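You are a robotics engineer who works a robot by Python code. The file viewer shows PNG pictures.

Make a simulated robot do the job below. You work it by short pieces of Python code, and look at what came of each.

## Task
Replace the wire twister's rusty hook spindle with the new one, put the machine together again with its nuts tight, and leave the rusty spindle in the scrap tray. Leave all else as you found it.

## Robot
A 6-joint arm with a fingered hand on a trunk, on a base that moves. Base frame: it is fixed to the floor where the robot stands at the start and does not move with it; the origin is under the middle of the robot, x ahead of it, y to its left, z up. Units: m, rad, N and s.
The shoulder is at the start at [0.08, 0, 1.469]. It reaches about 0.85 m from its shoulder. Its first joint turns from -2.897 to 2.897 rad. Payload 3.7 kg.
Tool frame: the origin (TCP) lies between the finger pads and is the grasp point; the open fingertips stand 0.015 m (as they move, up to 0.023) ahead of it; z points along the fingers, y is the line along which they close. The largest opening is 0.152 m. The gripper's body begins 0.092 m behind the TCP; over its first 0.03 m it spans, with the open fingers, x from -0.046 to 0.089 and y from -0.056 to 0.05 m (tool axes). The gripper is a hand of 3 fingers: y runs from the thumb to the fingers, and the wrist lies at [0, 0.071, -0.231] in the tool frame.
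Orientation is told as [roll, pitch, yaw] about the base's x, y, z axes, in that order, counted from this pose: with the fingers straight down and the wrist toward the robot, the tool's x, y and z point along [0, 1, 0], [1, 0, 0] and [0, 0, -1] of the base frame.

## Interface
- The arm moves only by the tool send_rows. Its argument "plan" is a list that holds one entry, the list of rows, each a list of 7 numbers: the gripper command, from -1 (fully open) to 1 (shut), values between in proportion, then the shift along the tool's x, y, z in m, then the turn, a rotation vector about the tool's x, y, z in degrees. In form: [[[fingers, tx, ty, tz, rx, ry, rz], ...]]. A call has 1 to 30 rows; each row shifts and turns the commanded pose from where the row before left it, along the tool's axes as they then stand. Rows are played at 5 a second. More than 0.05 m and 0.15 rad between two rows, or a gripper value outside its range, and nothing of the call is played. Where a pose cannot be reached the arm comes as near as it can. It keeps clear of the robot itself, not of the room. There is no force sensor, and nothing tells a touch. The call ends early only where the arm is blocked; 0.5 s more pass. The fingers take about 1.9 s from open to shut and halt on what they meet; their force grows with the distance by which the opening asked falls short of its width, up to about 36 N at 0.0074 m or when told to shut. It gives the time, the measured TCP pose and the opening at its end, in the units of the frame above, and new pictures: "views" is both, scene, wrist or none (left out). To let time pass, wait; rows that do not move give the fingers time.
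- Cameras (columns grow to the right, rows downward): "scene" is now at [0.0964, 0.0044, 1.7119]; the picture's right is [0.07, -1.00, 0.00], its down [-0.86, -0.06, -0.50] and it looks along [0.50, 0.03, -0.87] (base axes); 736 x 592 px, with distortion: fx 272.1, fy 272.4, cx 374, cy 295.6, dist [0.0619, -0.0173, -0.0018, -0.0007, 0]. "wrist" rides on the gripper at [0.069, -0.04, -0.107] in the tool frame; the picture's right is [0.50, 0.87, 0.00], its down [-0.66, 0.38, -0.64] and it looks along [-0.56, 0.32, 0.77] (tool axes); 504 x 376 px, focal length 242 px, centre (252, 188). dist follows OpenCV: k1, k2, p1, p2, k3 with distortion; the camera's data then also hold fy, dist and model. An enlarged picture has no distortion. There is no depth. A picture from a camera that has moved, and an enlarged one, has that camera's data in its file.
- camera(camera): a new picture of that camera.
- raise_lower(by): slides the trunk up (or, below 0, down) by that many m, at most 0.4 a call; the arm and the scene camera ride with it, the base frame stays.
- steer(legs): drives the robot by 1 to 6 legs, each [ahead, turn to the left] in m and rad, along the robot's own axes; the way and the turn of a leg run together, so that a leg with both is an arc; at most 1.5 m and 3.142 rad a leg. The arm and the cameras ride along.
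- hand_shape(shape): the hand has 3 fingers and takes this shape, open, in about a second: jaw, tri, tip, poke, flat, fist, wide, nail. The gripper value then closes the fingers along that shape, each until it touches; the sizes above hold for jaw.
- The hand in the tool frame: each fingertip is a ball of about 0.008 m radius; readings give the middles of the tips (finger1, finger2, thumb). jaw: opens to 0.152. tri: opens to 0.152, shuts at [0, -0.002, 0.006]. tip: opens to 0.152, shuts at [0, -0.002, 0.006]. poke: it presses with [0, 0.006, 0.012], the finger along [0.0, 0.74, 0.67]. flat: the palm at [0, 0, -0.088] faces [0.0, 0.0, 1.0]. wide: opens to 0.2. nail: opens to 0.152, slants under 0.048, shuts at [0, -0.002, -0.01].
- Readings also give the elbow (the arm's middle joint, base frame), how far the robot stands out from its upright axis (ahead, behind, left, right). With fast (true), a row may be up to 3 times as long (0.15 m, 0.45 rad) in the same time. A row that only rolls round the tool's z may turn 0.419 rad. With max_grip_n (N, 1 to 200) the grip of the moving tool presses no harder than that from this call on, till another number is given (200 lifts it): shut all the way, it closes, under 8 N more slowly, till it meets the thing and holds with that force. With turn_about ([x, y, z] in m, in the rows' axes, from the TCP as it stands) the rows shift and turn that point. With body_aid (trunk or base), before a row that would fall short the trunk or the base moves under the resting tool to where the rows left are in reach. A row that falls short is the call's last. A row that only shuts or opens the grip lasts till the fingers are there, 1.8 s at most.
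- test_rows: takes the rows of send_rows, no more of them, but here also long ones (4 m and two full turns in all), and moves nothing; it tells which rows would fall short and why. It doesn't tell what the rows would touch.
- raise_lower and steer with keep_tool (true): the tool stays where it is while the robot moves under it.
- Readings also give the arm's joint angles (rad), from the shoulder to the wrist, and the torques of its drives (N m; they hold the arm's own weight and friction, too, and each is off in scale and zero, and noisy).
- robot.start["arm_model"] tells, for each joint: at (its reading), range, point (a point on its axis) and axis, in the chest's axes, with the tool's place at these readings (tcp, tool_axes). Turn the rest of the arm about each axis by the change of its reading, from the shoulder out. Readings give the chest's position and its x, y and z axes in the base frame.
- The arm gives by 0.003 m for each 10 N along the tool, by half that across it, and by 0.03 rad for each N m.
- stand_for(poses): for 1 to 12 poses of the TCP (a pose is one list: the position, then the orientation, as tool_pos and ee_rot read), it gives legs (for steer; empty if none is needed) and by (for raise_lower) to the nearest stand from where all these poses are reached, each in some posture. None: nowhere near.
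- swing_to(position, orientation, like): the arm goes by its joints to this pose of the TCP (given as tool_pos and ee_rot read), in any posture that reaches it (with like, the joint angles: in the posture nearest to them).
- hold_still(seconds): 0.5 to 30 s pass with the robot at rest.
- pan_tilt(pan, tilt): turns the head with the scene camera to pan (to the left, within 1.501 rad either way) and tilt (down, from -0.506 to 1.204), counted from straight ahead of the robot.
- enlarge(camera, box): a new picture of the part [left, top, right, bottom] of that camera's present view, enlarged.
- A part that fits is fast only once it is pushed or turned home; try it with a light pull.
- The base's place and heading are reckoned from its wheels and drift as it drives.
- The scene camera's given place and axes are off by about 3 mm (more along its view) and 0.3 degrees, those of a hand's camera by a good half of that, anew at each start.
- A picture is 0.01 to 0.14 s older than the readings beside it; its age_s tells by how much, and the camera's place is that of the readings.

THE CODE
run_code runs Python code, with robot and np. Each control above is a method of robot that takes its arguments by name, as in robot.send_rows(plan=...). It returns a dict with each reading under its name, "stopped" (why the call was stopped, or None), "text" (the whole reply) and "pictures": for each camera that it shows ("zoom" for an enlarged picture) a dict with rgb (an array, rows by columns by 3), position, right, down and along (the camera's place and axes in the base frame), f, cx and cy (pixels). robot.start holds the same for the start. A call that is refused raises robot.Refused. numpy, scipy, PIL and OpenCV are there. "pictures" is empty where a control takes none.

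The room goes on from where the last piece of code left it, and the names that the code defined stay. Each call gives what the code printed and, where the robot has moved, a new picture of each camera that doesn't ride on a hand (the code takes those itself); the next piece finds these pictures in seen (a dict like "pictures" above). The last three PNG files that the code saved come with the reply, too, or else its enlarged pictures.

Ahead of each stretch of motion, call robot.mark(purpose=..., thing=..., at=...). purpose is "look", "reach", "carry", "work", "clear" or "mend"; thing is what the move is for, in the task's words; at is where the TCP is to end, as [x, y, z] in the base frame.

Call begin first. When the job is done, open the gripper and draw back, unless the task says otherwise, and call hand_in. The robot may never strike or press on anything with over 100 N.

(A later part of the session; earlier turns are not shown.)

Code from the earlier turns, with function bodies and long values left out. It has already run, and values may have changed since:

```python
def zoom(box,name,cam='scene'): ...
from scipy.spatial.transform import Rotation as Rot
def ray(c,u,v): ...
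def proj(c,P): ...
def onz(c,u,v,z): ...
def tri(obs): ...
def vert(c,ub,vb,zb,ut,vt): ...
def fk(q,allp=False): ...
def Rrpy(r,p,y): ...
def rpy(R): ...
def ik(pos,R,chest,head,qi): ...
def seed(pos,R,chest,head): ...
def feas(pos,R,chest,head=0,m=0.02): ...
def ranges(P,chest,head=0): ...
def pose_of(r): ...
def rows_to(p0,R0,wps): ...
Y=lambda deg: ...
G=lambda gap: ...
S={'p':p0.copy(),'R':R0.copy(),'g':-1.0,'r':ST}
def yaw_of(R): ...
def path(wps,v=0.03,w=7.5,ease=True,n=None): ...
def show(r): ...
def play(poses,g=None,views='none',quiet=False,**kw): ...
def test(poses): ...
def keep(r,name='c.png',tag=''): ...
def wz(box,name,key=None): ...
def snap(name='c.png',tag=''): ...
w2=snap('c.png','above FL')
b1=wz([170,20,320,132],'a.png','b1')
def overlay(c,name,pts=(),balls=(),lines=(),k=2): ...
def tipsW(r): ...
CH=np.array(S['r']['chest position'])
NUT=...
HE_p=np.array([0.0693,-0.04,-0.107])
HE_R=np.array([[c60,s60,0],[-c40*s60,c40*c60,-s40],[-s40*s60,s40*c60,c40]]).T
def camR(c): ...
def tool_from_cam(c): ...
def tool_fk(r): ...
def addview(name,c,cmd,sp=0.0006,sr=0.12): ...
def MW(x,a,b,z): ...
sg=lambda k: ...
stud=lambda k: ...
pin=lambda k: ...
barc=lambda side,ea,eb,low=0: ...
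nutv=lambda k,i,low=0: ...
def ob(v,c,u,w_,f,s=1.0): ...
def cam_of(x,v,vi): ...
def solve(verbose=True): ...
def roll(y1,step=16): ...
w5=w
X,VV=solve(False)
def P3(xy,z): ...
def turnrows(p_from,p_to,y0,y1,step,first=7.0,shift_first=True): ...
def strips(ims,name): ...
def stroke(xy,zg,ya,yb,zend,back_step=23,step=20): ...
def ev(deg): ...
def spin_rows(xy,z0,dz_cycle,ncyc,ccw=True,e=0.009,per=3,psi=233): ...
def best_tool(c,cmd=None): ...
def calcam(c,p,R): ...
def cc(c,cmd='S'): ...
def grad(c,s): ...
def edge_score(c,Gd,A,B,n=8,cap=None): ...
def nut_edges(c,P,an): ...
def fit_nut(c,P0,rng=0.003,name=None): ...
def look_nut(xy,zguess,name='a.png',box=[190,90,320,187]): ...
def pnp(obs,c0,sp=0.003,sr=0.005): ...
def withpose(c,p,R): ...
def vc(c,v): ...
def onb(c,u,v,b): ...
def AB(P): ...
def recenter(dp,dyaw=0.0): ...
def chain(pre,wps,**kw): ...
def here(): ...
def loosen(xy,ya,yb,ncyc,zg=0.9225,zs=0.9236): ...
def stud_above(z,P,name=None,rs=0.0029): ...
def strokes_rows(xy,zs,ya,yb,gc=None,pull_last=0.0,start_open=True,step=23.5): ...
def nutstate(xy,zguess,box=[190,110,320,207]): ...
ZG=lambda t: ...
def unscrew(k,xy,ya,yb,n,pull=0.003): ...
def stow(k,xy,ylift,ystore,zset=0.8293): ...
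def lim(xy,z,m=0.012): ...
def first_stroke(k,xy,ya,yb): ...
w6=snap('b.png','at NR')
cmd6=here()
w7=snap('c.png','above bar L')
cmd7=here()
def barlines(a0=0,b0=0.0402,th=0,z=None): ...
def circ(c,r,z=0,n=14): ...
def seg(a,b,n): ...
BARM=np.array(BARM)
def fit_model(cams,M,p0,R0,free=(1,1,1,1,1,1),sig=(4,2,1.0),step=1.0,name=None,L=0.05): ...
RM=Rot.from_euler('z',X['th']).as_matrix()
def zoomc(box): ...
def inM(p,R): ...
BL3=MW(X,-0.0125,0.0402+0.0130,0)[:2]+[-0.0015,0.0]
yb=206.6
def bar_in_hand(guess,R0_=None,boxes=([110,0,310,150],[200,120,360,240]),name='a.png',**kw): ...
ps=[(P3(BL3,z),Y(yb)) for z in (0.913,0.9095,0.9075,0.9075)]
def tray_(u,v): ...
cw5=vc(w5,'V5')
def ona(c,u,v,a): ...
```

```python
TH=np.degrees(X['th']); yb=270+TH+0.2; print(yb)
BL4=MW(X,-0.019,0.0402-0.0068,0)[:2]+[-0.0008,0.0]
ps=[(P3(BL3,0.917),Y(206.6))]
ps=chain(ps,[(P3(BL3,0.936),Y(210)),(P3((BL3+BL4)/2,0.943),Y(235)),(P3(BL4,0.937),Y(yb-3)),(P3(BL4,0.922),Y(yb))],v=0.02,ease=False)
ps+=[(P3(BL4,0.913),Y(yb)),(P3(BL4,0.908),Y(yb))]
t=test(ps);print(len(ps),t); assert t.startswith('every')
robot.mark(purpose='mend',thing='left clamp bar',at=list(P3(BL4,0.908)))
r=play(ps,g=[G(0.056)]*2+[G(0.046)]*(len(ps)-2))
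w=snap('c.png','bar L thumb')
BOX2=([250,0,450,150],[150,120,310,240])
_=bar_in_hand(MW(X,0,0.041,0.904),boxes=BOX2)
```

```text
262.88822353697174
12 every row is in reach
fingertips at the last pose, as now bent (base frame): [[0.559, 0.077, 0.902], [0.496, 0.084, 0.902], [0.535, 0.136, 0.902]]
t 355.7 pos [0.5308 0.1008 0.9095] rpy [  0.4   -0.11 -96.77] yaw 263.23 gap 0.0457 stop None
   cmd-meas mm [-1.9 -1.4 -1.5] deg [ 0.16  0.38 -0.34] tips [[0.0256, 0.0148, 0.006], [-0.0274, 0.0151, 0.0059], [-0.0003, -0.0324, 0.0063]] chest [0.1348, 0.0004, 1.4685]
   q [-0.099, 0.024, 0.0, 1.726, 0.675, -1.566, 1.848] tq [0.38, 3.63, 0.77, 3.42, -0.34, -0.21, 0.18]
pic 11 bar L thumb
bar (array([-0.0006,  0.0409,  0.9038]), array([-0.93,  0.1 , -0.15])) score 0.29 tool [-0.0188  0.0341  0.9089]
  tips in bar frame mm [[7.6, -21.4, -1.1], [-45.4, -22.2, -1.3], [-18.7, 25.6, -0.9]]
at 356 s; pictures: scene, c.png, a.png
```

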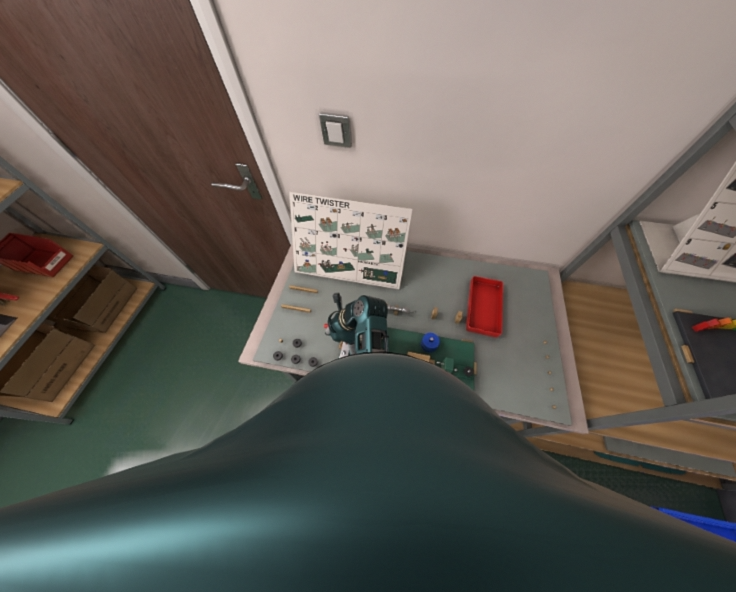

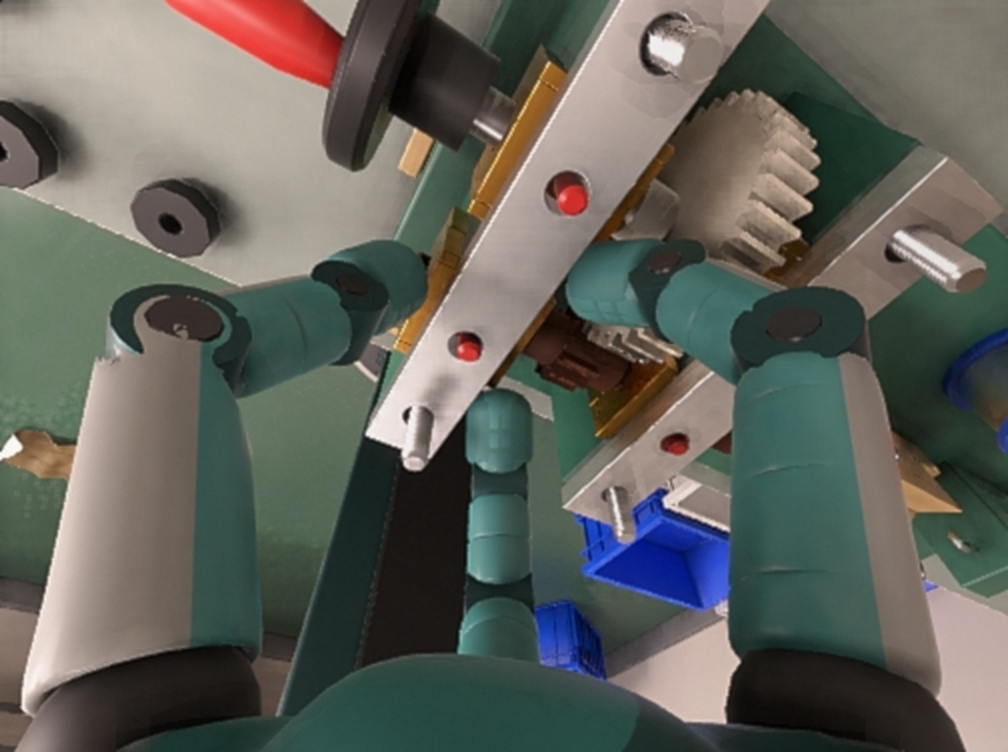

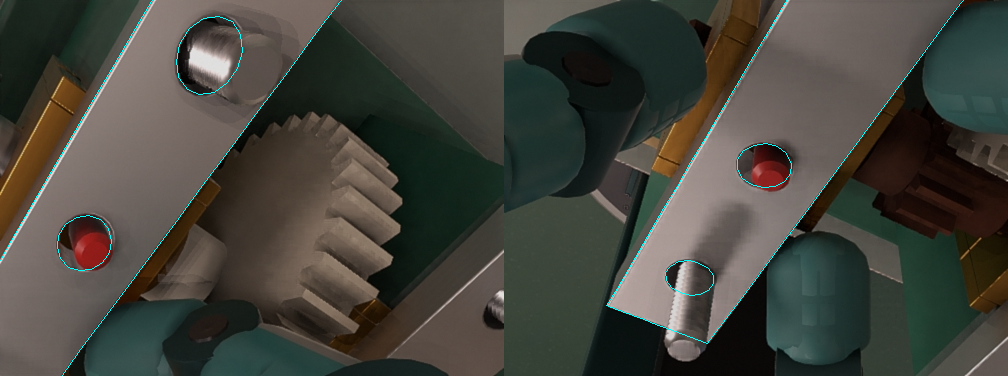

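```python
BL4=BL4+0.002*ev(180+TH)
ps=[(P3(BL4,0.9078),Y(yb)),(P3(BL4,0.9076),Y(yb)),(P3(BL4,0.9076),Y(yb))]
r=play(ps,g=[G(0.041),G(0.041),1.0],max_grip_n=18)
_=bar_in_hand(MW(X,0,0.041,0.904),boxes=BOX2)
m9=wz([170,100,340,227],'c.png','m9')
```

```text
t 357.7 pos [0.5258 0.0987 0.909 ] rpy [ -0.52  -0.06 -97.75] yaw 262.25 gap 0.0347 stop None
   cmd-meas mm [ 1.1  0.9 -1.4] deg [-0.01 -0.52  0.64] tips [[0.0175, 0.01, 0.0046], [-0.0221, 0.0112, 0.0057], [-0.0004, -0.0237, 0.0059]] chest [0.1347, -0.0001, 1.4684]
   q [-0.096, 0.017, 0.0, 1.724, 0.677, -1.564, 1.864] tq [0.15, 7.54, 0.83, 5.6, 0.29, 0.79, -0.64]
bar (array([-0.0002,  0.0406,  0.9057]), array([-0.93, -0.18,  1.12])) score 0.257 tool [-0.0226  0.0328  0.9083]
  tips in bar frame mm [[-5.4, -17.7, -2.4], [-45.0, -17.9, -3.0], [-22.4, 16.4, -3.0]]
m9 {'f': 716.3, 'cx': 243.1, 'cy': 260.5}
at 358 s; pictures: scene, a.png, c.png
```

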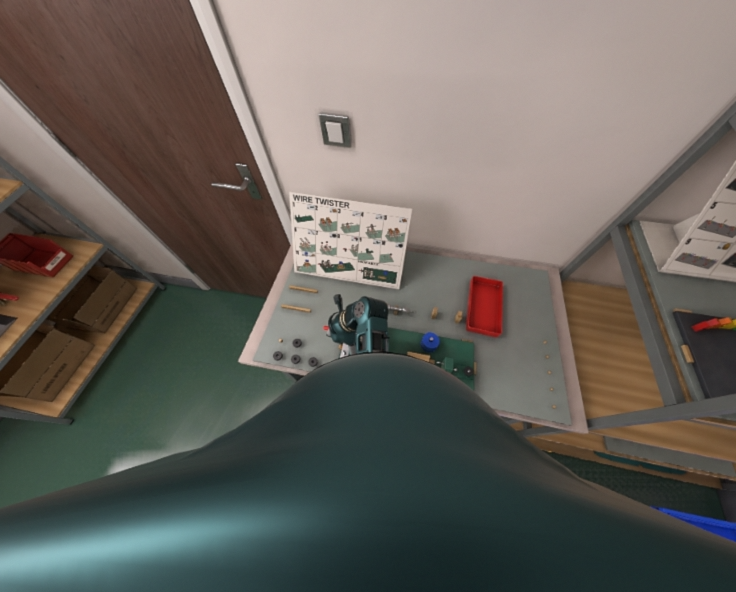

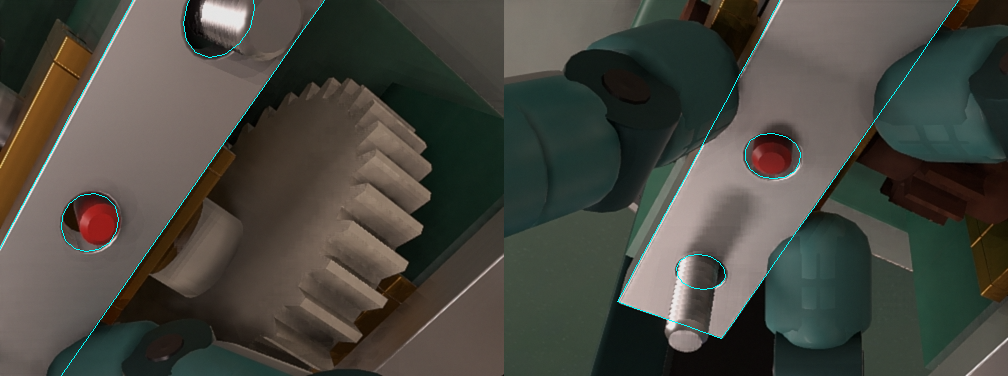

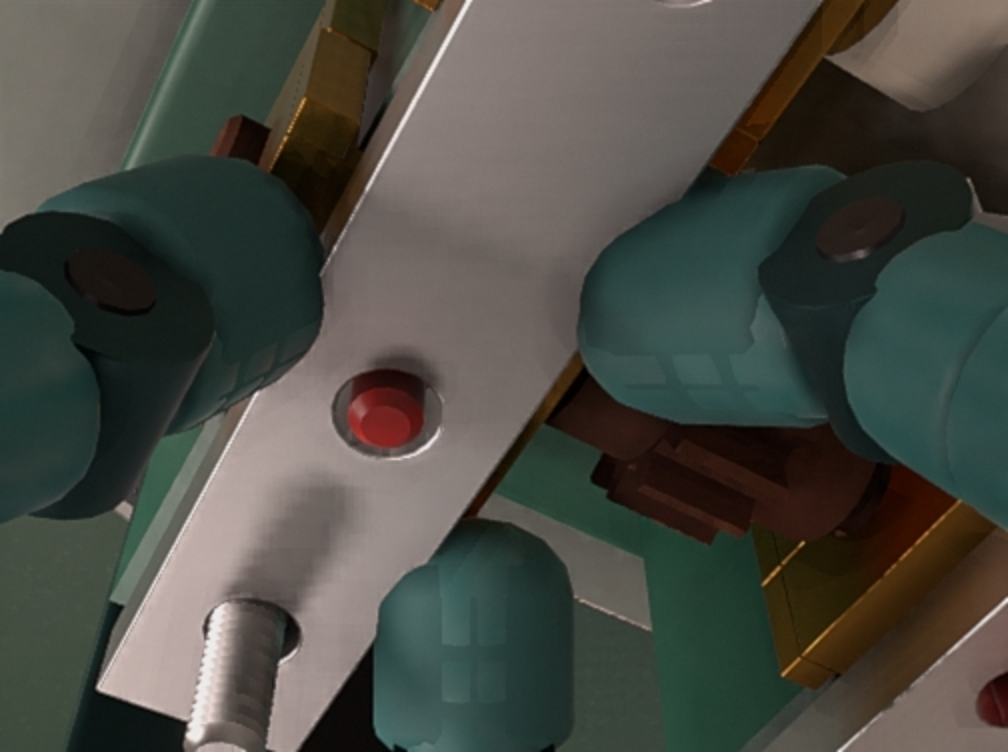

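```python
ps=[(P3(BL4,z),Y(yb)) for z in (0.910,0.913,0.917)]
r=play(ps)
_=bar_in_hand(MW(X,0,0.041,0.913),boxes=BOX2)
m10=wz([170,100,340,227],'c.png','m10')
```

```text
t 359.0 pos [0.527  0.099  0.9143] rpy [ -0.52  -0.17 -97.63] yaw 262.37 gap 0.0341 stop None
   cmd-meas mm [-0.1  0.6  2.7] deg [ 0.1  -0.53  0.52] tips [[0.0164, 0.0107, 0.0036], [-0.0212, 0.0124, 0.0059], [-0.0004, -0.0237, 0.0059]] chest [0.1357, -0.0008, 1.4686]
   q [-0.098, 0.016, 0.0, 1.754, 0.674, -1.587, 1.881] tq [-0.13, 9.7, 0.87, 7.6, 0.74, 0.68, -0.51]
bar (array([0.0007, 0.0405, 0.9123]), array([-1.94, -0.11,  1.04])) score 0.267 tool [-0.0219  0.0326  0.9155]
  tips in bar frame mm [[-6.7, -18.6, -1.2], [-44.3, -19.3, -3.1], [-22.7, 16.3, -2.2]]
m10 {'f': 716.3, 'cx': 243.1, 'cy': 260.5}
at 359 s; pictures: scene, a.png, c.png
```

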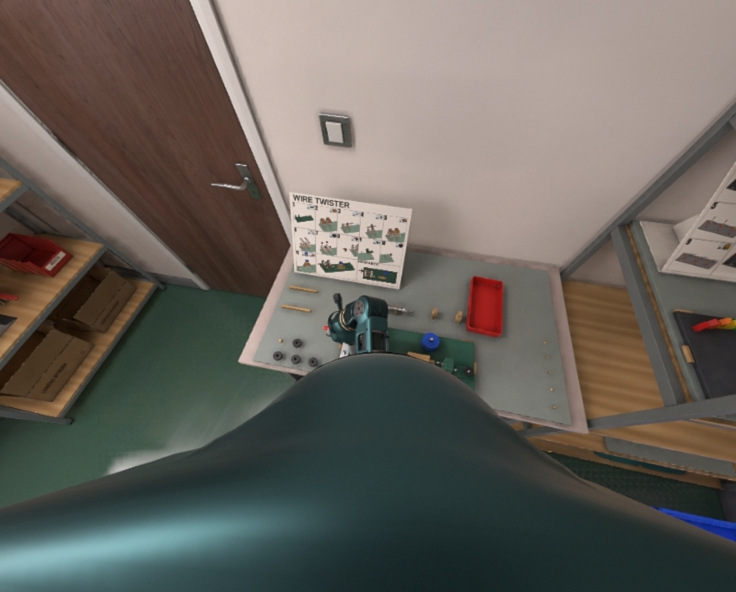

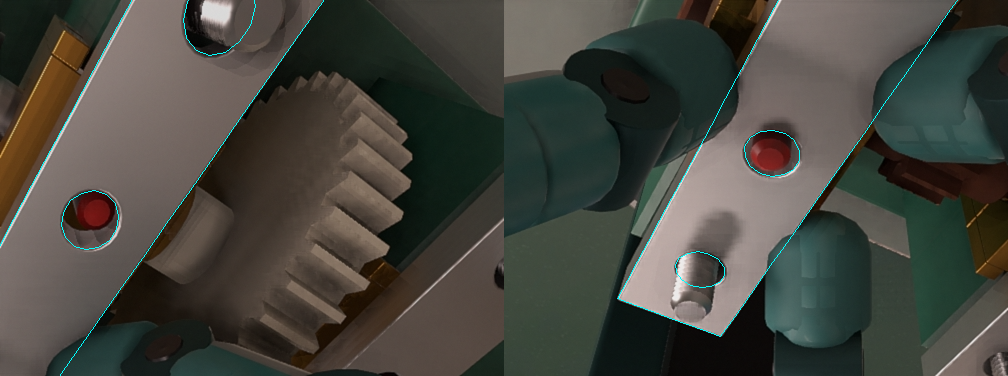

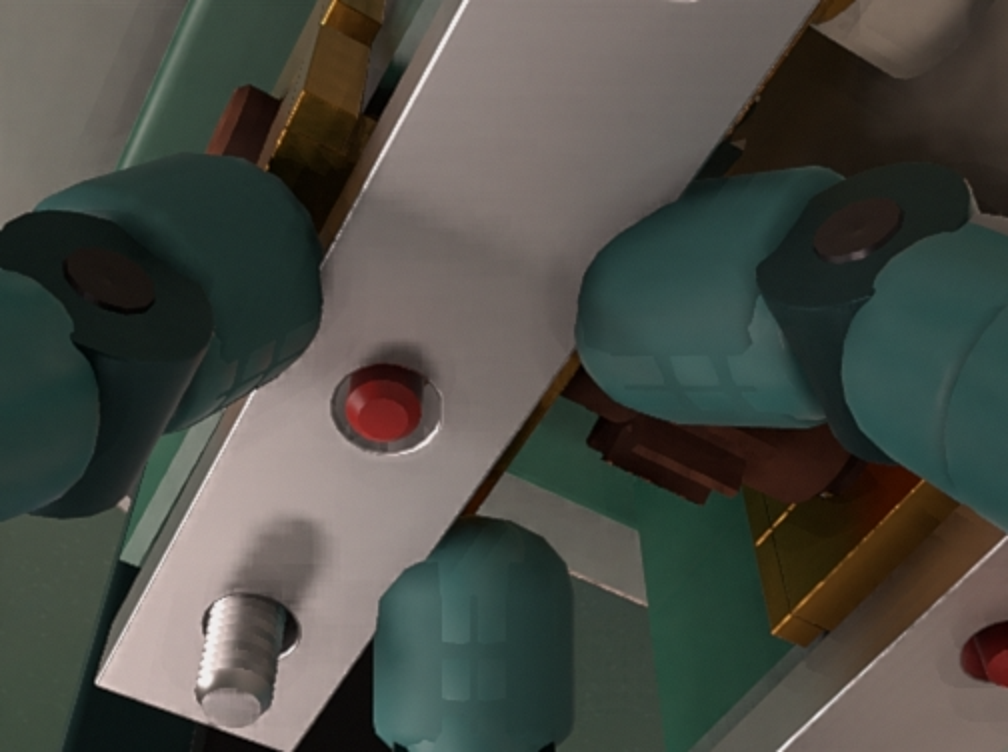

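```python
n1=wz([215,170,295,230],'a.png','n1')
n2=wz([180,100,260,160],'b.png','n2')
pt,Rt=best_tool(m10,here())
cm=calcam(m10,pt,Rt)
overlay(cm,'c.png',pts=[pt+Rt@np.array(t_) for t_ in S['r']['fingertips']],balls=[(pt+Rt@np.array(t_),0.008) for t_ in S['r']['fingertips']])
```

```text
n1 {'f': 1516.2, 'cx': 233.2, 'cy': 112.8}
n2 {'f': 1516.2, 'cx': 452.5, 'cy': 551.5}
at 359 s; pictures: a.png, b.png, c.png
```

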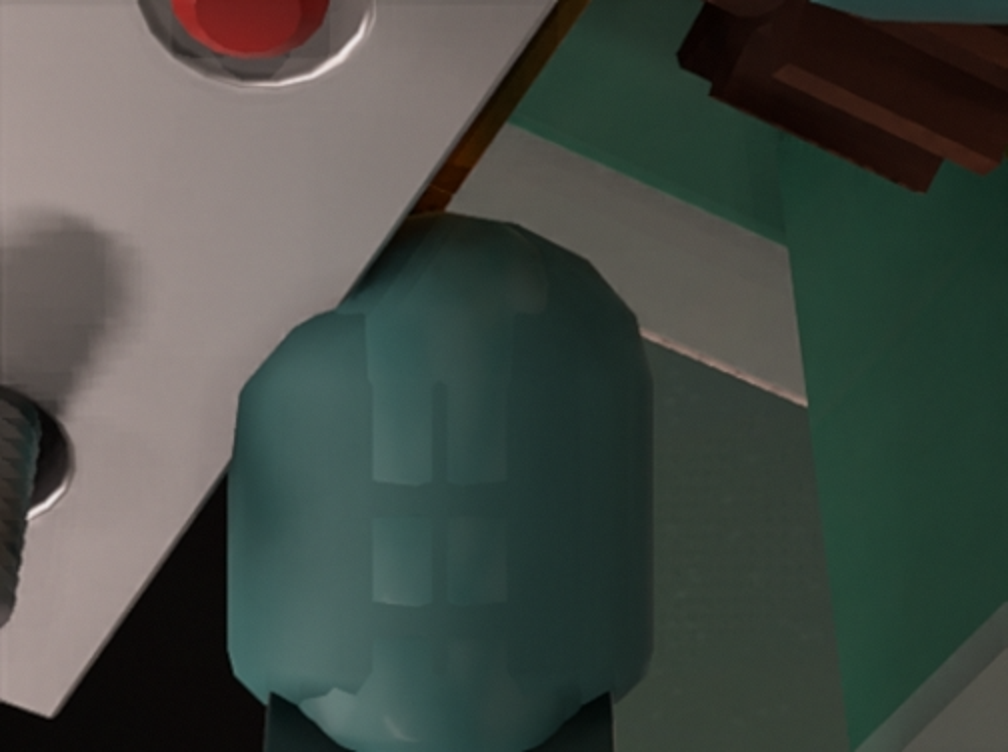

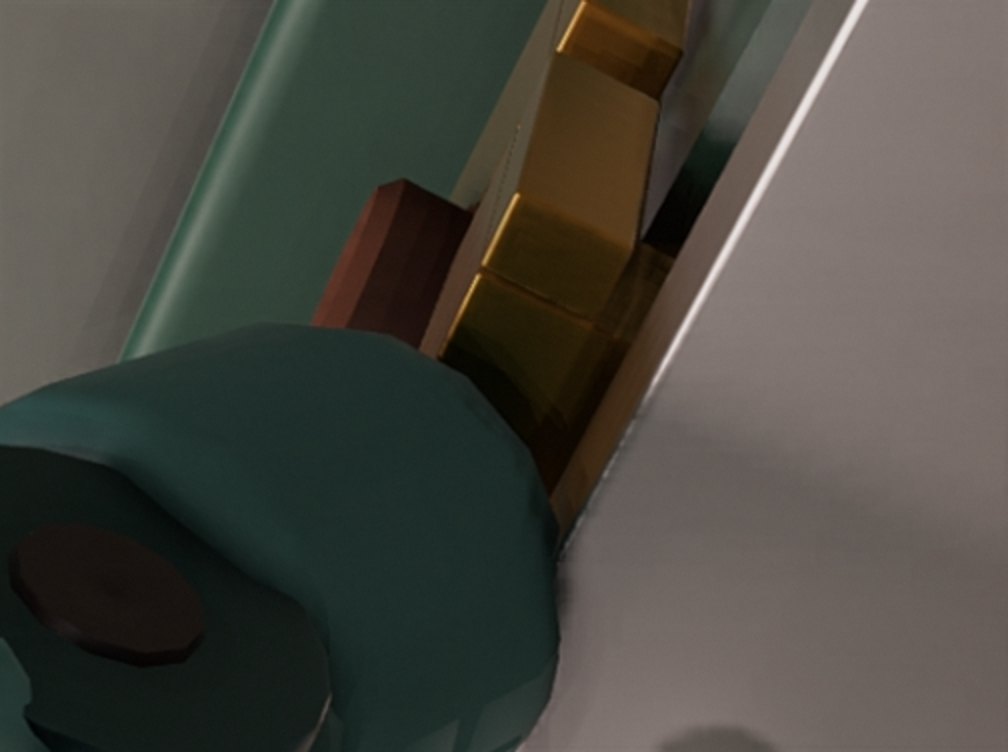

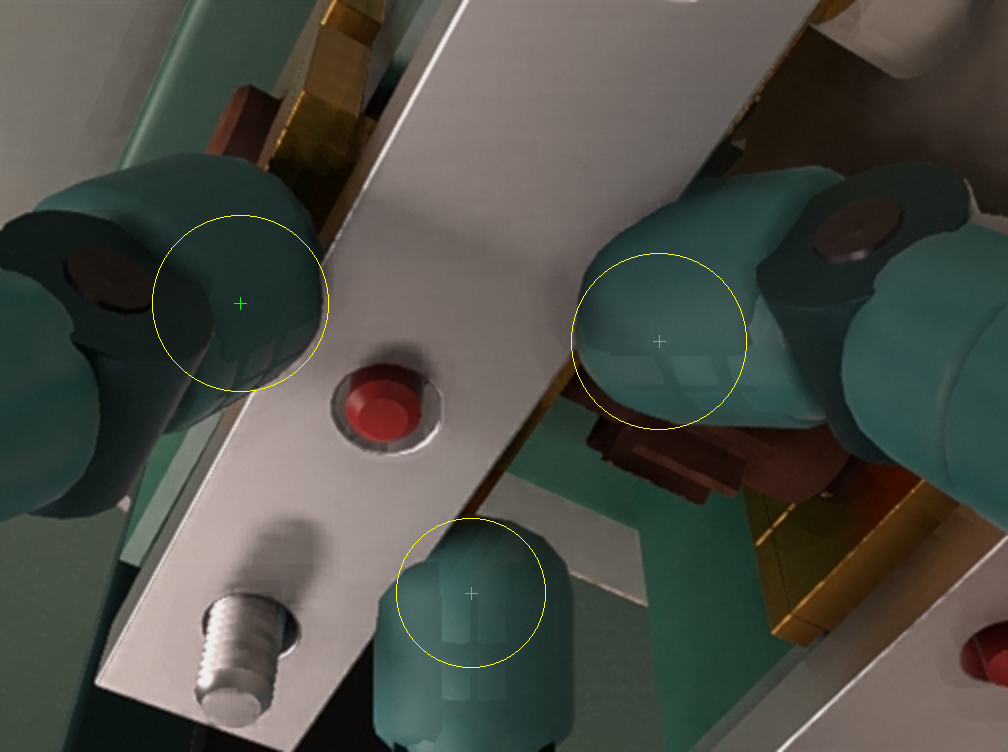

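```python
BL5=BL4+0.001*ev(TH)
ps=[(P3(BL4,z),Y(yb)) for z in (0.912,0.9085,0.907,0.907)]+[(P3(BL5,0.9098),Y(yb))]
r=play(ps,g=[1,1,1,G(0.042),G(0.042)])
_=bar_in_hand(MW(X,0,0.041,0.904),boxes=BOX2)
```

```text
t 361.1 pos [0.5291 0.0989 0.9097] rpy [ -0.06  -0.17 -97.23] yaw 262.77 gap 0.0415 stop None
   cmd-meas mm [-1.2  0.6  0.1] deg [ 0.16 -0.08  0.12] tips [[0.021, 0.0112, 0.0037], [-0.0241, 0.0139, 0.0064], [0.0004, -0.0282, 0.0055]] chest [0.1357, -0.0007, 1.4687]
   q [-0.096, 0.021, 0.0, 1.73, 0.675, -1.571, 1.857] tq [0.68, 6.35, 0.8, 5.07, 0.29, -0.08, -0.02]
bar (array([0.0016, 0.041 , 0.9046]), array([-0.51,  0.04,  0.16])) score 0.264 tool [-0.0203  0.0328  0.9096]
  tips in bar frame mm [[-0.9, -19.4, 1.1], [-46.0, -22.0, -1.6], [-21.5, 20.0, -0.4]]
at 362 s; pictures: scene, a.png
```

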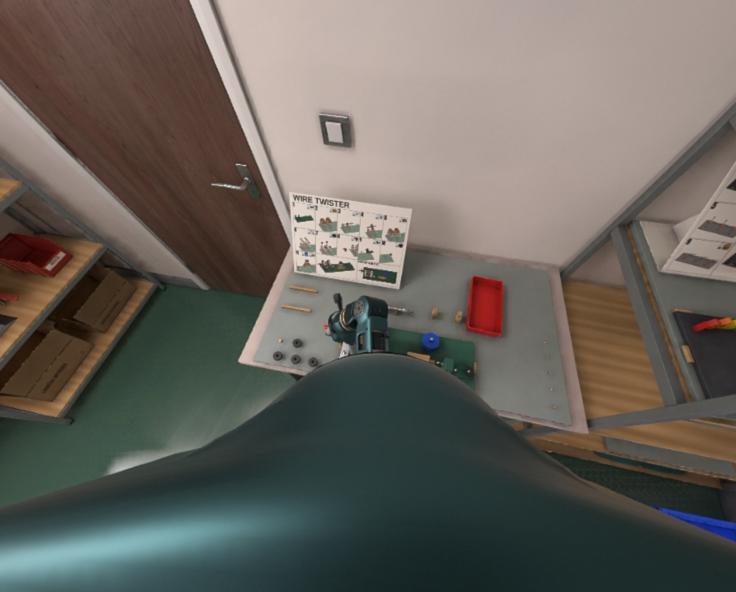

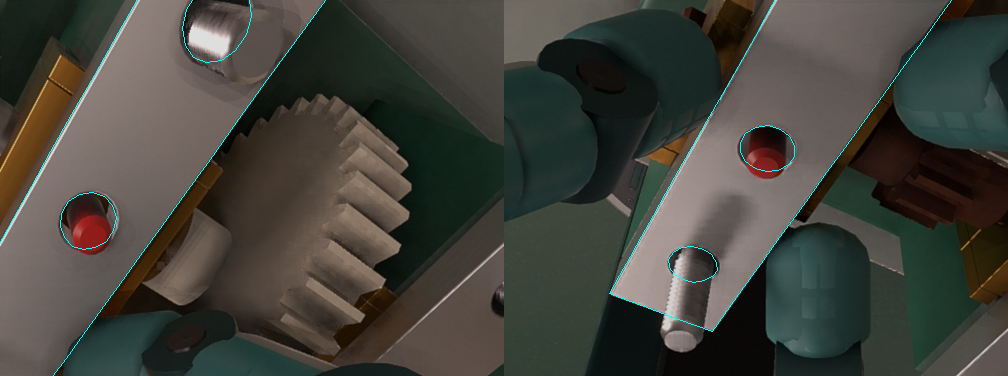

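```python
BL5=BL5+0.0045*ev(180+TH)
ps=[(P3(BL5,0.9090),Y(yb)),(P3(BL5,0.9089),Y(yb)),(P3(BL5,0.9089),Y(yb))]
r=play(ps,g=[G(0.042),G(0.042),1.0],max_grip_n=16)
_=bar_in_hand(MW(X,0,0.041,0.904),boxes=BOX2,name='b.png')
ps=[(P3(BL5,z),Y(yb)) for z in (0.911,0.914,0.918)]
r=play(ps)
_=bar_in_hand(MW(X,0,0.041,0.913),boxes=BOX2)
```

```text
t 363.5 pos [0.524  0.0998 0.909 ] rpy [ -0.06  -0.06 -97.23] yaw 262.77 gap 0.0309 stop None
   cmd-meas mm [-0.5  0.3 -0.1] deg [ 0.05 -0.06  0.12] tips [[0.0199, 0.012, 0.0069], [-0.0199, 0.0118, 0.0073], [0.0001, -0.0265, 0.0074]] chest [0.1356, -0.0011, 1.4687]
   q [-0.099, 0.007, 0.0, 1.744, 0.675, -1.567, 1.862] tq [0.12, 5.87, 0.79, 4.84, 0.56, 0.03, -0.13]
bar (array([0.002 , 0.041 , 0.9042]), array([-1.33,  0.39,  0.43])) score 0.248 tool [-0.0251  0.0333  0.909 ]
  tips in bar frame mm [[-7.3, -19.6, -2.6], [-47.0, -19.1, -3.2], [-26.8, 19.0, -2.4]]
t 364.6 pos [0.5218 0.0993 0.9142] rpy [ -0.52  -0.4  -97.57] yaw 262.43 gap 0.0305 stop None
   cmd-meas mm [1.7 0.8 3.8] deg [ 0.33 -0.56  0.46] tips [[0.0147, 0.0075, 0.0036], [-0.0166, 0.01, 0.0051], [0.0003, -0.0265, 0.0064]] chest [0.1335, -0.0011, 1.4684]
   q [-0.098, 0.007, 0.0, 1.766, 0.672, -1.592, 1.885] tq [-0.99, 9.49, 0.8, 7.03, 1.11, 1.04, -0.48]
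bar (array([0.002 , 0.0418, 0.9093]), array([-0.81,  4.12,  0.98])) score 0.243 tool [-0.0259  0.0323  0.9158]
  tips in bar frame mm [[-13.8, -16.9, 1.6], [-45.0, -18.7, -1.9], [-27.2, 17.4, -1.7]]
at 365 s; pictures: scene, b.png, a.png
```

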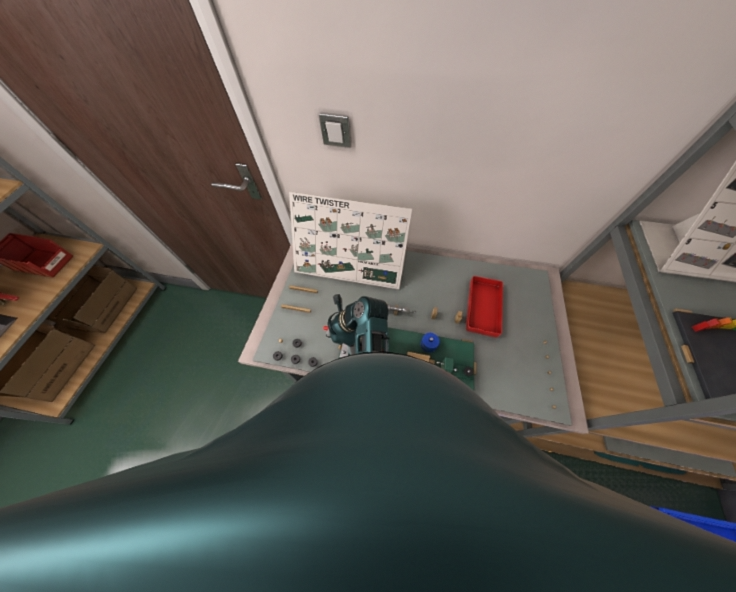

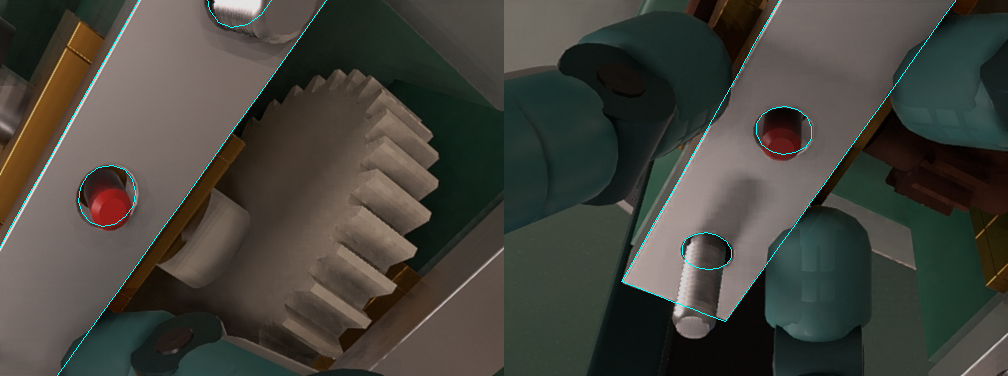

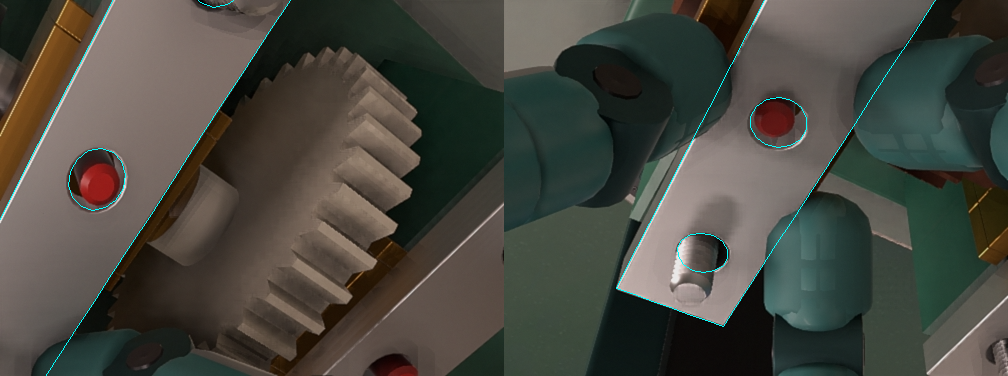

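```python
eA=np.array([np.cos(X['th']),np.sin(X['th']),0]); eB=np.array([-np.sin(X['th']),np.cos(X['th']),0])
def Rpinch(tilt=33,turn=0):
    return Rot.from_euler('z',turn,degrees=True).as_matrix()@Rot.from_rotvec(-eB*np.radians(tilt)).as_matrix()@Y(300+TH)
E1=np.array([np.cos(np.pi/6),np.sin(np.pi/6),0])
def tcp_for(M,R,r=0.0243): return np.array(M)-R@(-E1*r/2+[0,0,0.006])
RP=Rpinch()
print(RP@E1, RP[:,2], np.degrees(rpy(RP)))
for nm,M in dict(L=MW(X,0,0.0402,0.9017),Lup=MW(X,0,0.0402,0.95),R=MW(X,0,-0.0402,0.9017),Rup=MW(X,0,-0.0402,0.95)).items():
    print(nm,tcp_for(M,RP),feas(tcp_for(M,RP),RP,CH))
for b_ in (0.235,0.29):
  for turn in (0,10):
    for dz in (0,0.05,0.08,0.11,0.14):
        R_=Rpinch(turn=turn); q=feas(tcp_for(MW(X,0.14,b_,0.831),R_),R_,CH-[0,0,dz]); 
        if q is not None: print('rails',b_,turn,dz,q)
for dz in (0.05,0.08,0.11,0.14):
    print(dz,[feas(tcp_for(MW(X,0,b_,z_),RP),RP,CH-[0,0,dz]) is not None for b_ in (0.04,-0.04) for z_ in (0.9017,0.945)])
```

```text
[ 0.8319 -0.1067  0.5446] [ 0.5402 -0.0693 -0.8387] [ 29.3536 -15.8023 -71.4752]
L [0.5563 0.1028 0.9133] [-0.2213 -0.1639  0.      1.8665  0.5058 -1.3501  1.196 ]
Lup [0.5563 0.1028 0.9616] [-0.2213 -0.151   0.      2.0384  0.4933 -1.5125  1.2853]
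R [0.5461 0.0231 0.9133] [ 0.116  -0.2067  0.      1.9046  0.5891 -1.5215  0.9058]
Rup [0.5461 0.0231 0.9616] [ 0.116  -0.1942  0.      2.0776  0.592  -1.6757  1.009 ]
rails 0.235 0 0.05 [-0.5187  0.5771  0.      0.7524  0.4785 -0.8823  1.2934]
rails 0.235 0 0.08 [-0.5187  0.5329  0.      0.9522  0.4298 -1.0222  1.3771]
rails 0.235 0 0.11 [-0.5187  0.5141  0.      1.1006  0.4019 -1.1408  1.4364]
rails 0.235 0 0.14 [-0.5187  0.5107  0.      1.2203  0.3843 -1.2482  1.4843]
rails 0.235 10 0.05 [-0.478   0.5838  0.      0.7398  0.5635 -0.9816  1.0641]
rails 0.235 10 0.08 [-0.478   0.5382  0.      0.9427  0.5169 -1.1167  1.1573]
rails 0.235 10 0.11 [-0.478   0.5187  0.      1.0925  0.4905 -1.2308  1.2255]
rails 0.235 10 0.14 [-0.478   0.5149  0.      1.2129  0.4745 -1.3341  1.2819]
rails 0.29 0 0.08 [-0.6072  0.7249  0.      0.5857  0.4409 -0.8272  1.3842]
rails 0.29 0 0.11 [-0.6072  0.6665  0.      0.8202  0.3855 -0.9887  1.4738]
rails 0.29 0 0.14 [-0.6072  0.6453  0.      0.9757  0.3576 -1.1137  1.5299]
rails 0.29 10 0.08 [-0.5693  0.7211  0.      0.5934  0.5363 -0.9276  1.1506]
rails 0.29 10 0.11 [-0.5693  0.6641  0.      0.825   0.4819 -1.0802  1.2514]
rails 0.29 10 0.14 [-0.5693  0.6432  0.      0.9796  0.4542 -1.1996  1.3177]
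0.05 [True, True, True, True]
0.08 [True, True, True, True]
0.11 [True, True, True, False]
0.14 [True, False, True, False]
at 365 s; pictures: none, as the robot has not moved
```

```python
def slerp_path(wps,v=0.02,w=7.5):
    """wps: (pos,R) list, straight pieces with even steps"""
    out=[];p,R=S['p'],S['R']
    for pn,Rn in wps:
        pn=np.array(pn,float); rv=Rot.from_matrix(Rn@R.T).as_rotvec()
        n=max(1,int(np.ceil(max(np.linalg.norm(pn-p)/v,np.degrees(np.linalg.norm(rv))/w))))
        out+=[(p+(pn-p)*(i+1)/n,Rot.from_rotvec(rv*(i+1)/n).as_matrix()@R) for i in range(n)]; p,R=pn,Rn
    return out
OFF=np.array([-0.0008,0.0,0.0])
ML=MW(X,0.0,0.0407,0.9017)
TL=tcp_for(ML,RP)+OFF
ps=[(P3(BL5,z),Y(yb)) for z in (0.913,0.909,0.9075,0.9075)]+[(P3(BL5,0.919),Y(yb))]
ps=chain(ps,[(P3(BL5,0.931)+0.004*eA,Y(yb+3)),(TL+[0,0,0.024],RP),(TL+[0,0,0.015],RP)],v=0.015,ease=False)
t=test(ps);print(len(ps),t); assert t.startswith('every')
robot.mark(purpose='mend',thing='left clamp bar',at=list(TL))
r=play(ps,g=[1,1,1]+[G(0.041)]*(len(ps)-3))
w=snap('c.png','pinch L pre')
overlay(cc(w),'c.png',pts=[stud(k)(X) for k in NUT]+[pin(k)(X) for k in NUT],lines=barlines(),balls=[(t_-[0,0,0.015],0.008) for t_ in tipsW(r)])
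```

```text
12 every row is in reach
fingertips at the last pose, as now bent (base frame): [[0.572, 0.101, 0.934], [0.55, 0.087, 0.918], [0.552, 0.126, 0.916]]
t 368.3 pos [0.5562 0.1035 0.9289] rpy [ 29.05 -15.87 -71.45] yaw 288.55 gap 0.0404 stop None
   cmd-meas mm [-0.6 -0.2 -0.6] deg [ 0.16 -0.26  0.06] tips [[0.0252, 0.0143, 0.0058], [-0.0254, 0.0143, 0.0054], [-0.0005, -0.0291, 0.0062]] chest [0.1364, 0.0003, 1.4674]
   q [-0.227, -0.159, 0.0, 1.922, 0.497, -1.401, 1.23] tq [0.19, 3.58, 0.78, 5.74, 0.47, 0.22, -0.18]
pic 12 pinch L pre
at 368 s; pictures: scene, c.png
```

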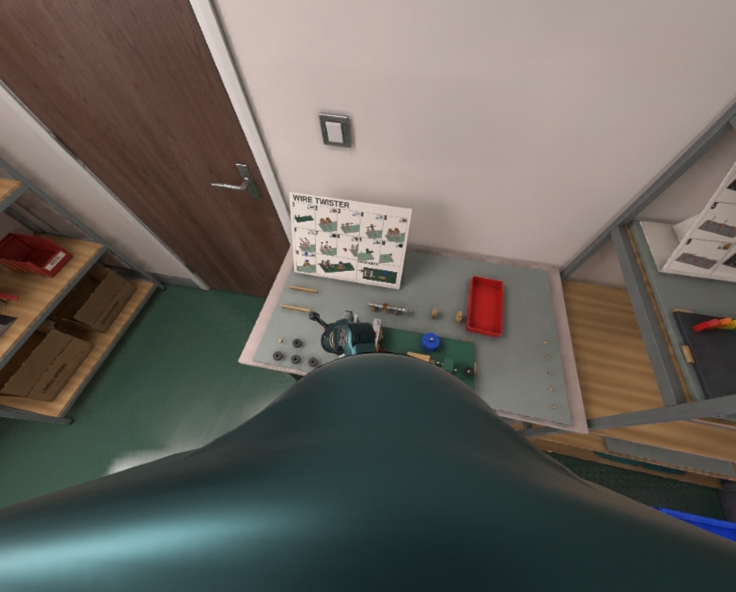

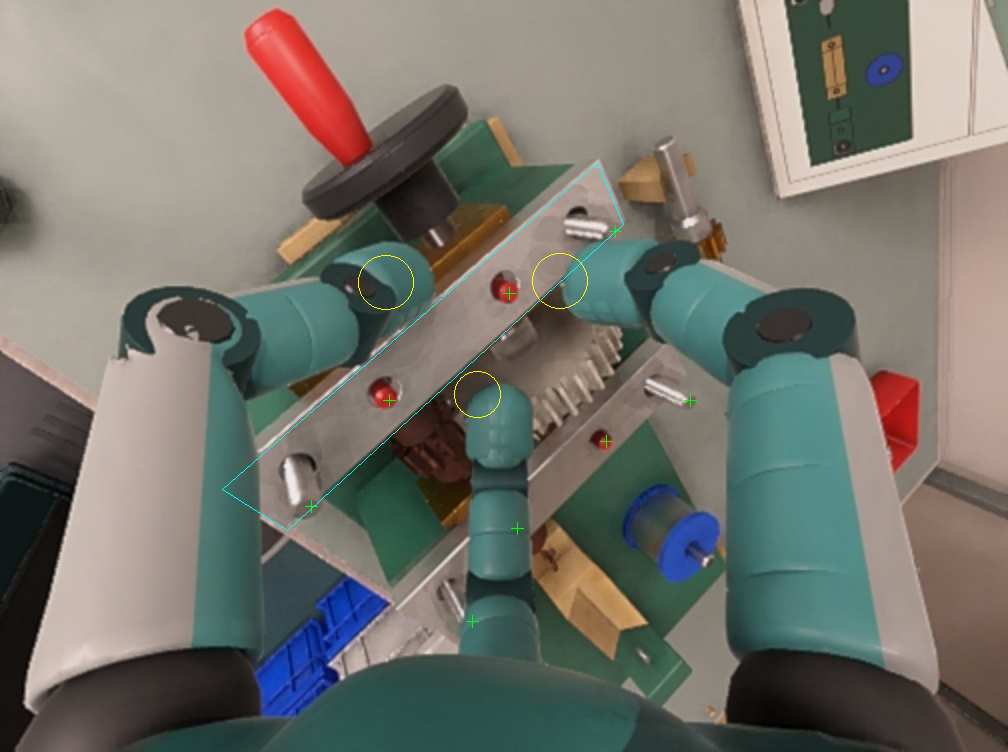

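```python
o1=wz([230,65,360,162],'a.png','o1')
o2=wz([110,170,240,267],'b.png','o2')
o3=wz([270,160,380,242],'c.png','o3')
w12=w; cmd12=here()
```

```text
o1 {'f': 937.8, 'cx': 85.3, 'cy': 476.8}
o2 {'f': 937.8, 'cx': 550.5, 'cy': 69.8}
o3 {'f': 1108.5, 'cx': -82.5, 'cy': 128.4}
at 368 s; pictures: a.png, b.png, c.png
```

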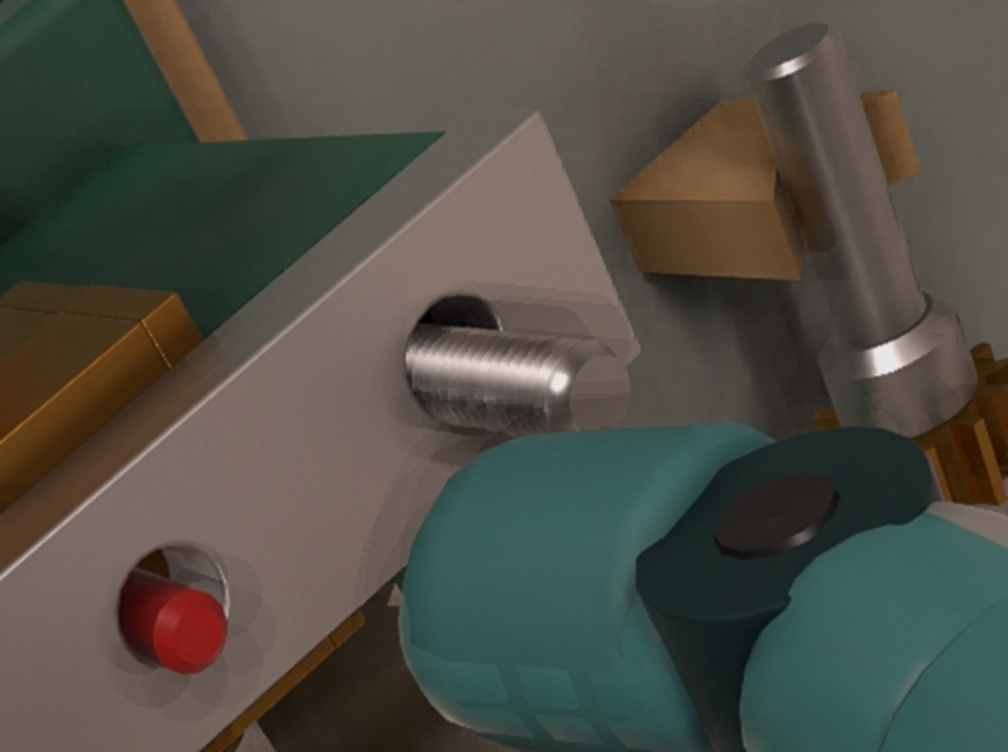

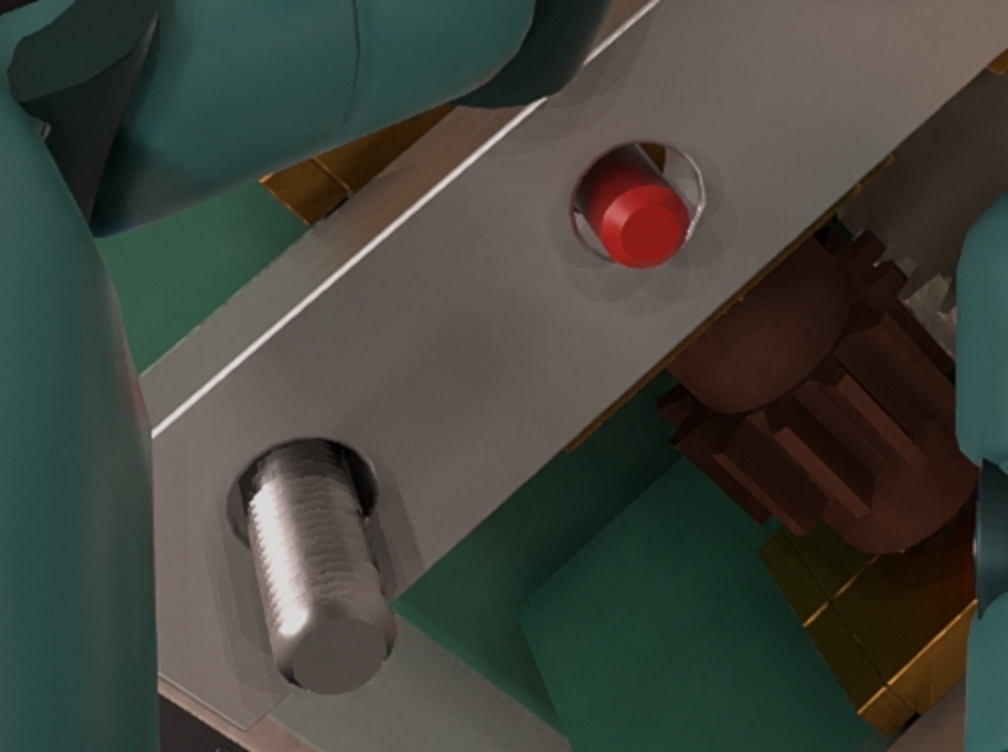

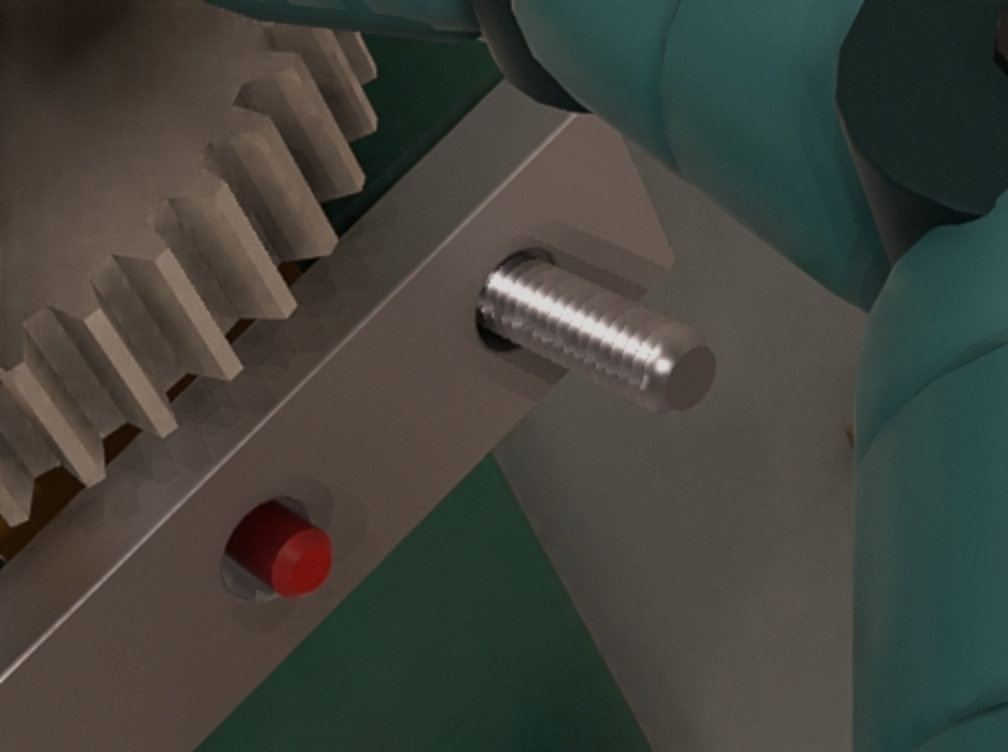

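```python
addview('V6',w12,cmd12)
ob('V6',o1,600,393,stud('FL'));ob('V6',o2,339,654,stud('NL'));ob('V6',o3,691,378,stud('FR'))
ob('V6',o1,200,636,pin('FL'),3);ob('V6',o2,650,236,pin('NL'),3);ob('V6',o3,311,566,pin('FR'),3)
addview('V7',w7,cmd7);ob('V7',w7,366,60,stud('FL'),0.8);ob('V7',w7,581,436,stud('NL'),0.8);ob('V7',w7,459,188,pin('FL'),1);ob('V7',w7,792,13,pin('FR'),1);ob('V7',w7,811,221,pin('NR'),1)
addview('V8',w6,cmd6);ob('V8',w6,501,346,stud('NR'),0.8);ob('V8',w6,318,467,stud('NL'),0.8);ob('V8',w6,252,61,pin('FR'),1);ob('V8',w6,424,236,pin('NR'),1);ob('V8',w6,89,273,pin('FL'),1)
Xold=dict(X)
X,VV=solve()
for k in NUT: print(k,stud(k)(X),stud(k)(Xold))
BOX3=([190,65,350,185],[100,150,270,277])
_=bar_in_hand(MW(X,0.0015,0.041,0.904),boxes=BOX3)
```

```text
cx=0.5438(0.4) cy=0.0639(0.4) th=-0.1282(2.7) su=0.0402(0.2) sv=0.0583(0.2) zs=0.9229(1.0) zb=0.9035(1.0) zn=0.9197(1.0) zp=0.9077(1.0) hl=0.0750(0.3) hw=0.0119(0.1) tb=0.0101(0.2) rn=0.0150(0.1) hn=0.0100(0.3) pv=0.0251(0.3) hx=0.0004(0.5) hy=0.0012(0.5) hz=0.0002(1.0) ha=0.0008(1.6) hb=0.0025(2.0) hc=0.0009(2.4) La=0.0001(0.2) Lb=0.0000(0.1) Ra=0.0000(0.2) Rb=-0.0000(0.1) paFL=0.0000(0.3) pbFL=-0.0001(0.1) anFL=0.0088(3.9) paFR=0.0001(0.3) pbFR=0.0002(0.2) anFR=0.0000(1000.0) paNL=0.0000(0.3) pbNL=-0.0000(0.1) anNL=-0.0000(1000.0) paNR=-0.0000(0.3) pbNR=0.0006(0.2) anNR=-0.0000(1000.0)
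rms 0.7765601535170908 worst [(np.int64(52), [-1.4, -2.9]), (np.int64(56), [2.2, 2.0]), (np.int64(57), [0.8, 2.1]), (np.int64(29), [0.5, 2.1]), (np.int64(55), [0.3, 1.8])]
V1 [ 0.2  0.5 -0.4] [-0.01  0.02 -0.11]
V2 [-0.1  0.1  0.6] [-0.04 -0.04  0.06]
V3 [-0.5 -0.5 -0.4] [-0.01 -0.07  0.01]
V4 [ 0.5 -0.5  0.1] [-0.08  0.1  -0.09]
V5 [0.3 0.7 0.6] [-0.09  0.07 -0.  ]
V6 [ 0.2 -0.3 -0.9] [0.07 0.03 0.06]
V7 [0.3 0.2 0.2] [-0.02 -0.02  0.05]
V8 [-0.4  0.3  0.4] [ 0.    0.01 -0.  ]
FL [0.6068 0.0964 0.9229] [0.6073 0.0962 0.9233]
FR [0.5965 0.0165 0.9229] [0.597  0.0165 0.9233]
NL [0.4912 0.1113 0.9229] [0.4916 0.1111 0.9233]
NR [0.4809 0.0314 0.9229] [0.4814 0.0314 0.9233]
bar (array([0.0006, 0.0416, 0.9049]), array([-1.15, -0.08, -0.13])) score 0.271 tool [0.0071 0.0405 0.9286]
  tips in bar frame mm [[34.0, -1.5, 34.5], [-3.0, -26.5, 10.7], [-2.8, 23.5, 10.8]]
at 368 s; pictures: a.png
```

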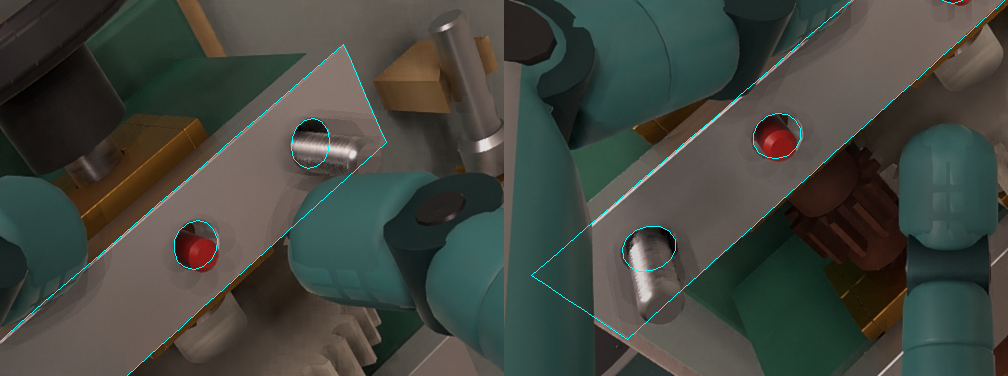

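```python
RM=Rot.from_euler('z',X['th']).as_matrix()
TL=TL+0.0007*eB+0.0005*eA+[0,0,0.0006]
ps=[(TL+[0,0,0.005],RP),(TL,RP),(TL,RP)]
r=play(ps,g=[G(0.040),G(0.040),G(0.023)],max_grip_n=14)
_=bar_in_hand(MW(X,0.001,0.041,0.904),boxes=BOX3)
```

```text
t 370.4 pos [0.5557 0.1037 0.9141] rpy [ 29.05 -15.87 -71.45] yaw 288.55 gap 0.0236 stop None
   cmd-meas mm [ 0.5  0.2 -0.2] deg [ 0.16 -0.26  0.06] tips [[0.0036, 0.0019, -0.002], [-0.0175, 0.0111, 0.0063], [0.0001, -0.0188, 0.0061]] chest [0.1362, -0.0004, 1.468]
   q [-0.23, -0.159, 0.0, 1.866, 0.503, -1.353, 1.208] tq [-0.16, 4.55, 0.81, 6.26, 0.32, 0.54, -0.25]
bar (array([0.0007, 0.0397, 0.9044]), array([ 0.25, -1.21,  0.46])) score 0.203 tool [0.0069 0.0412 0.9139]
  tips in bar frame mm [[8.8, 1.7, 13.2], [1.4, -16.9, -0.9], [1.8, 17.8, -0.8]]
at 370 s; pictures: scene, a.png
```

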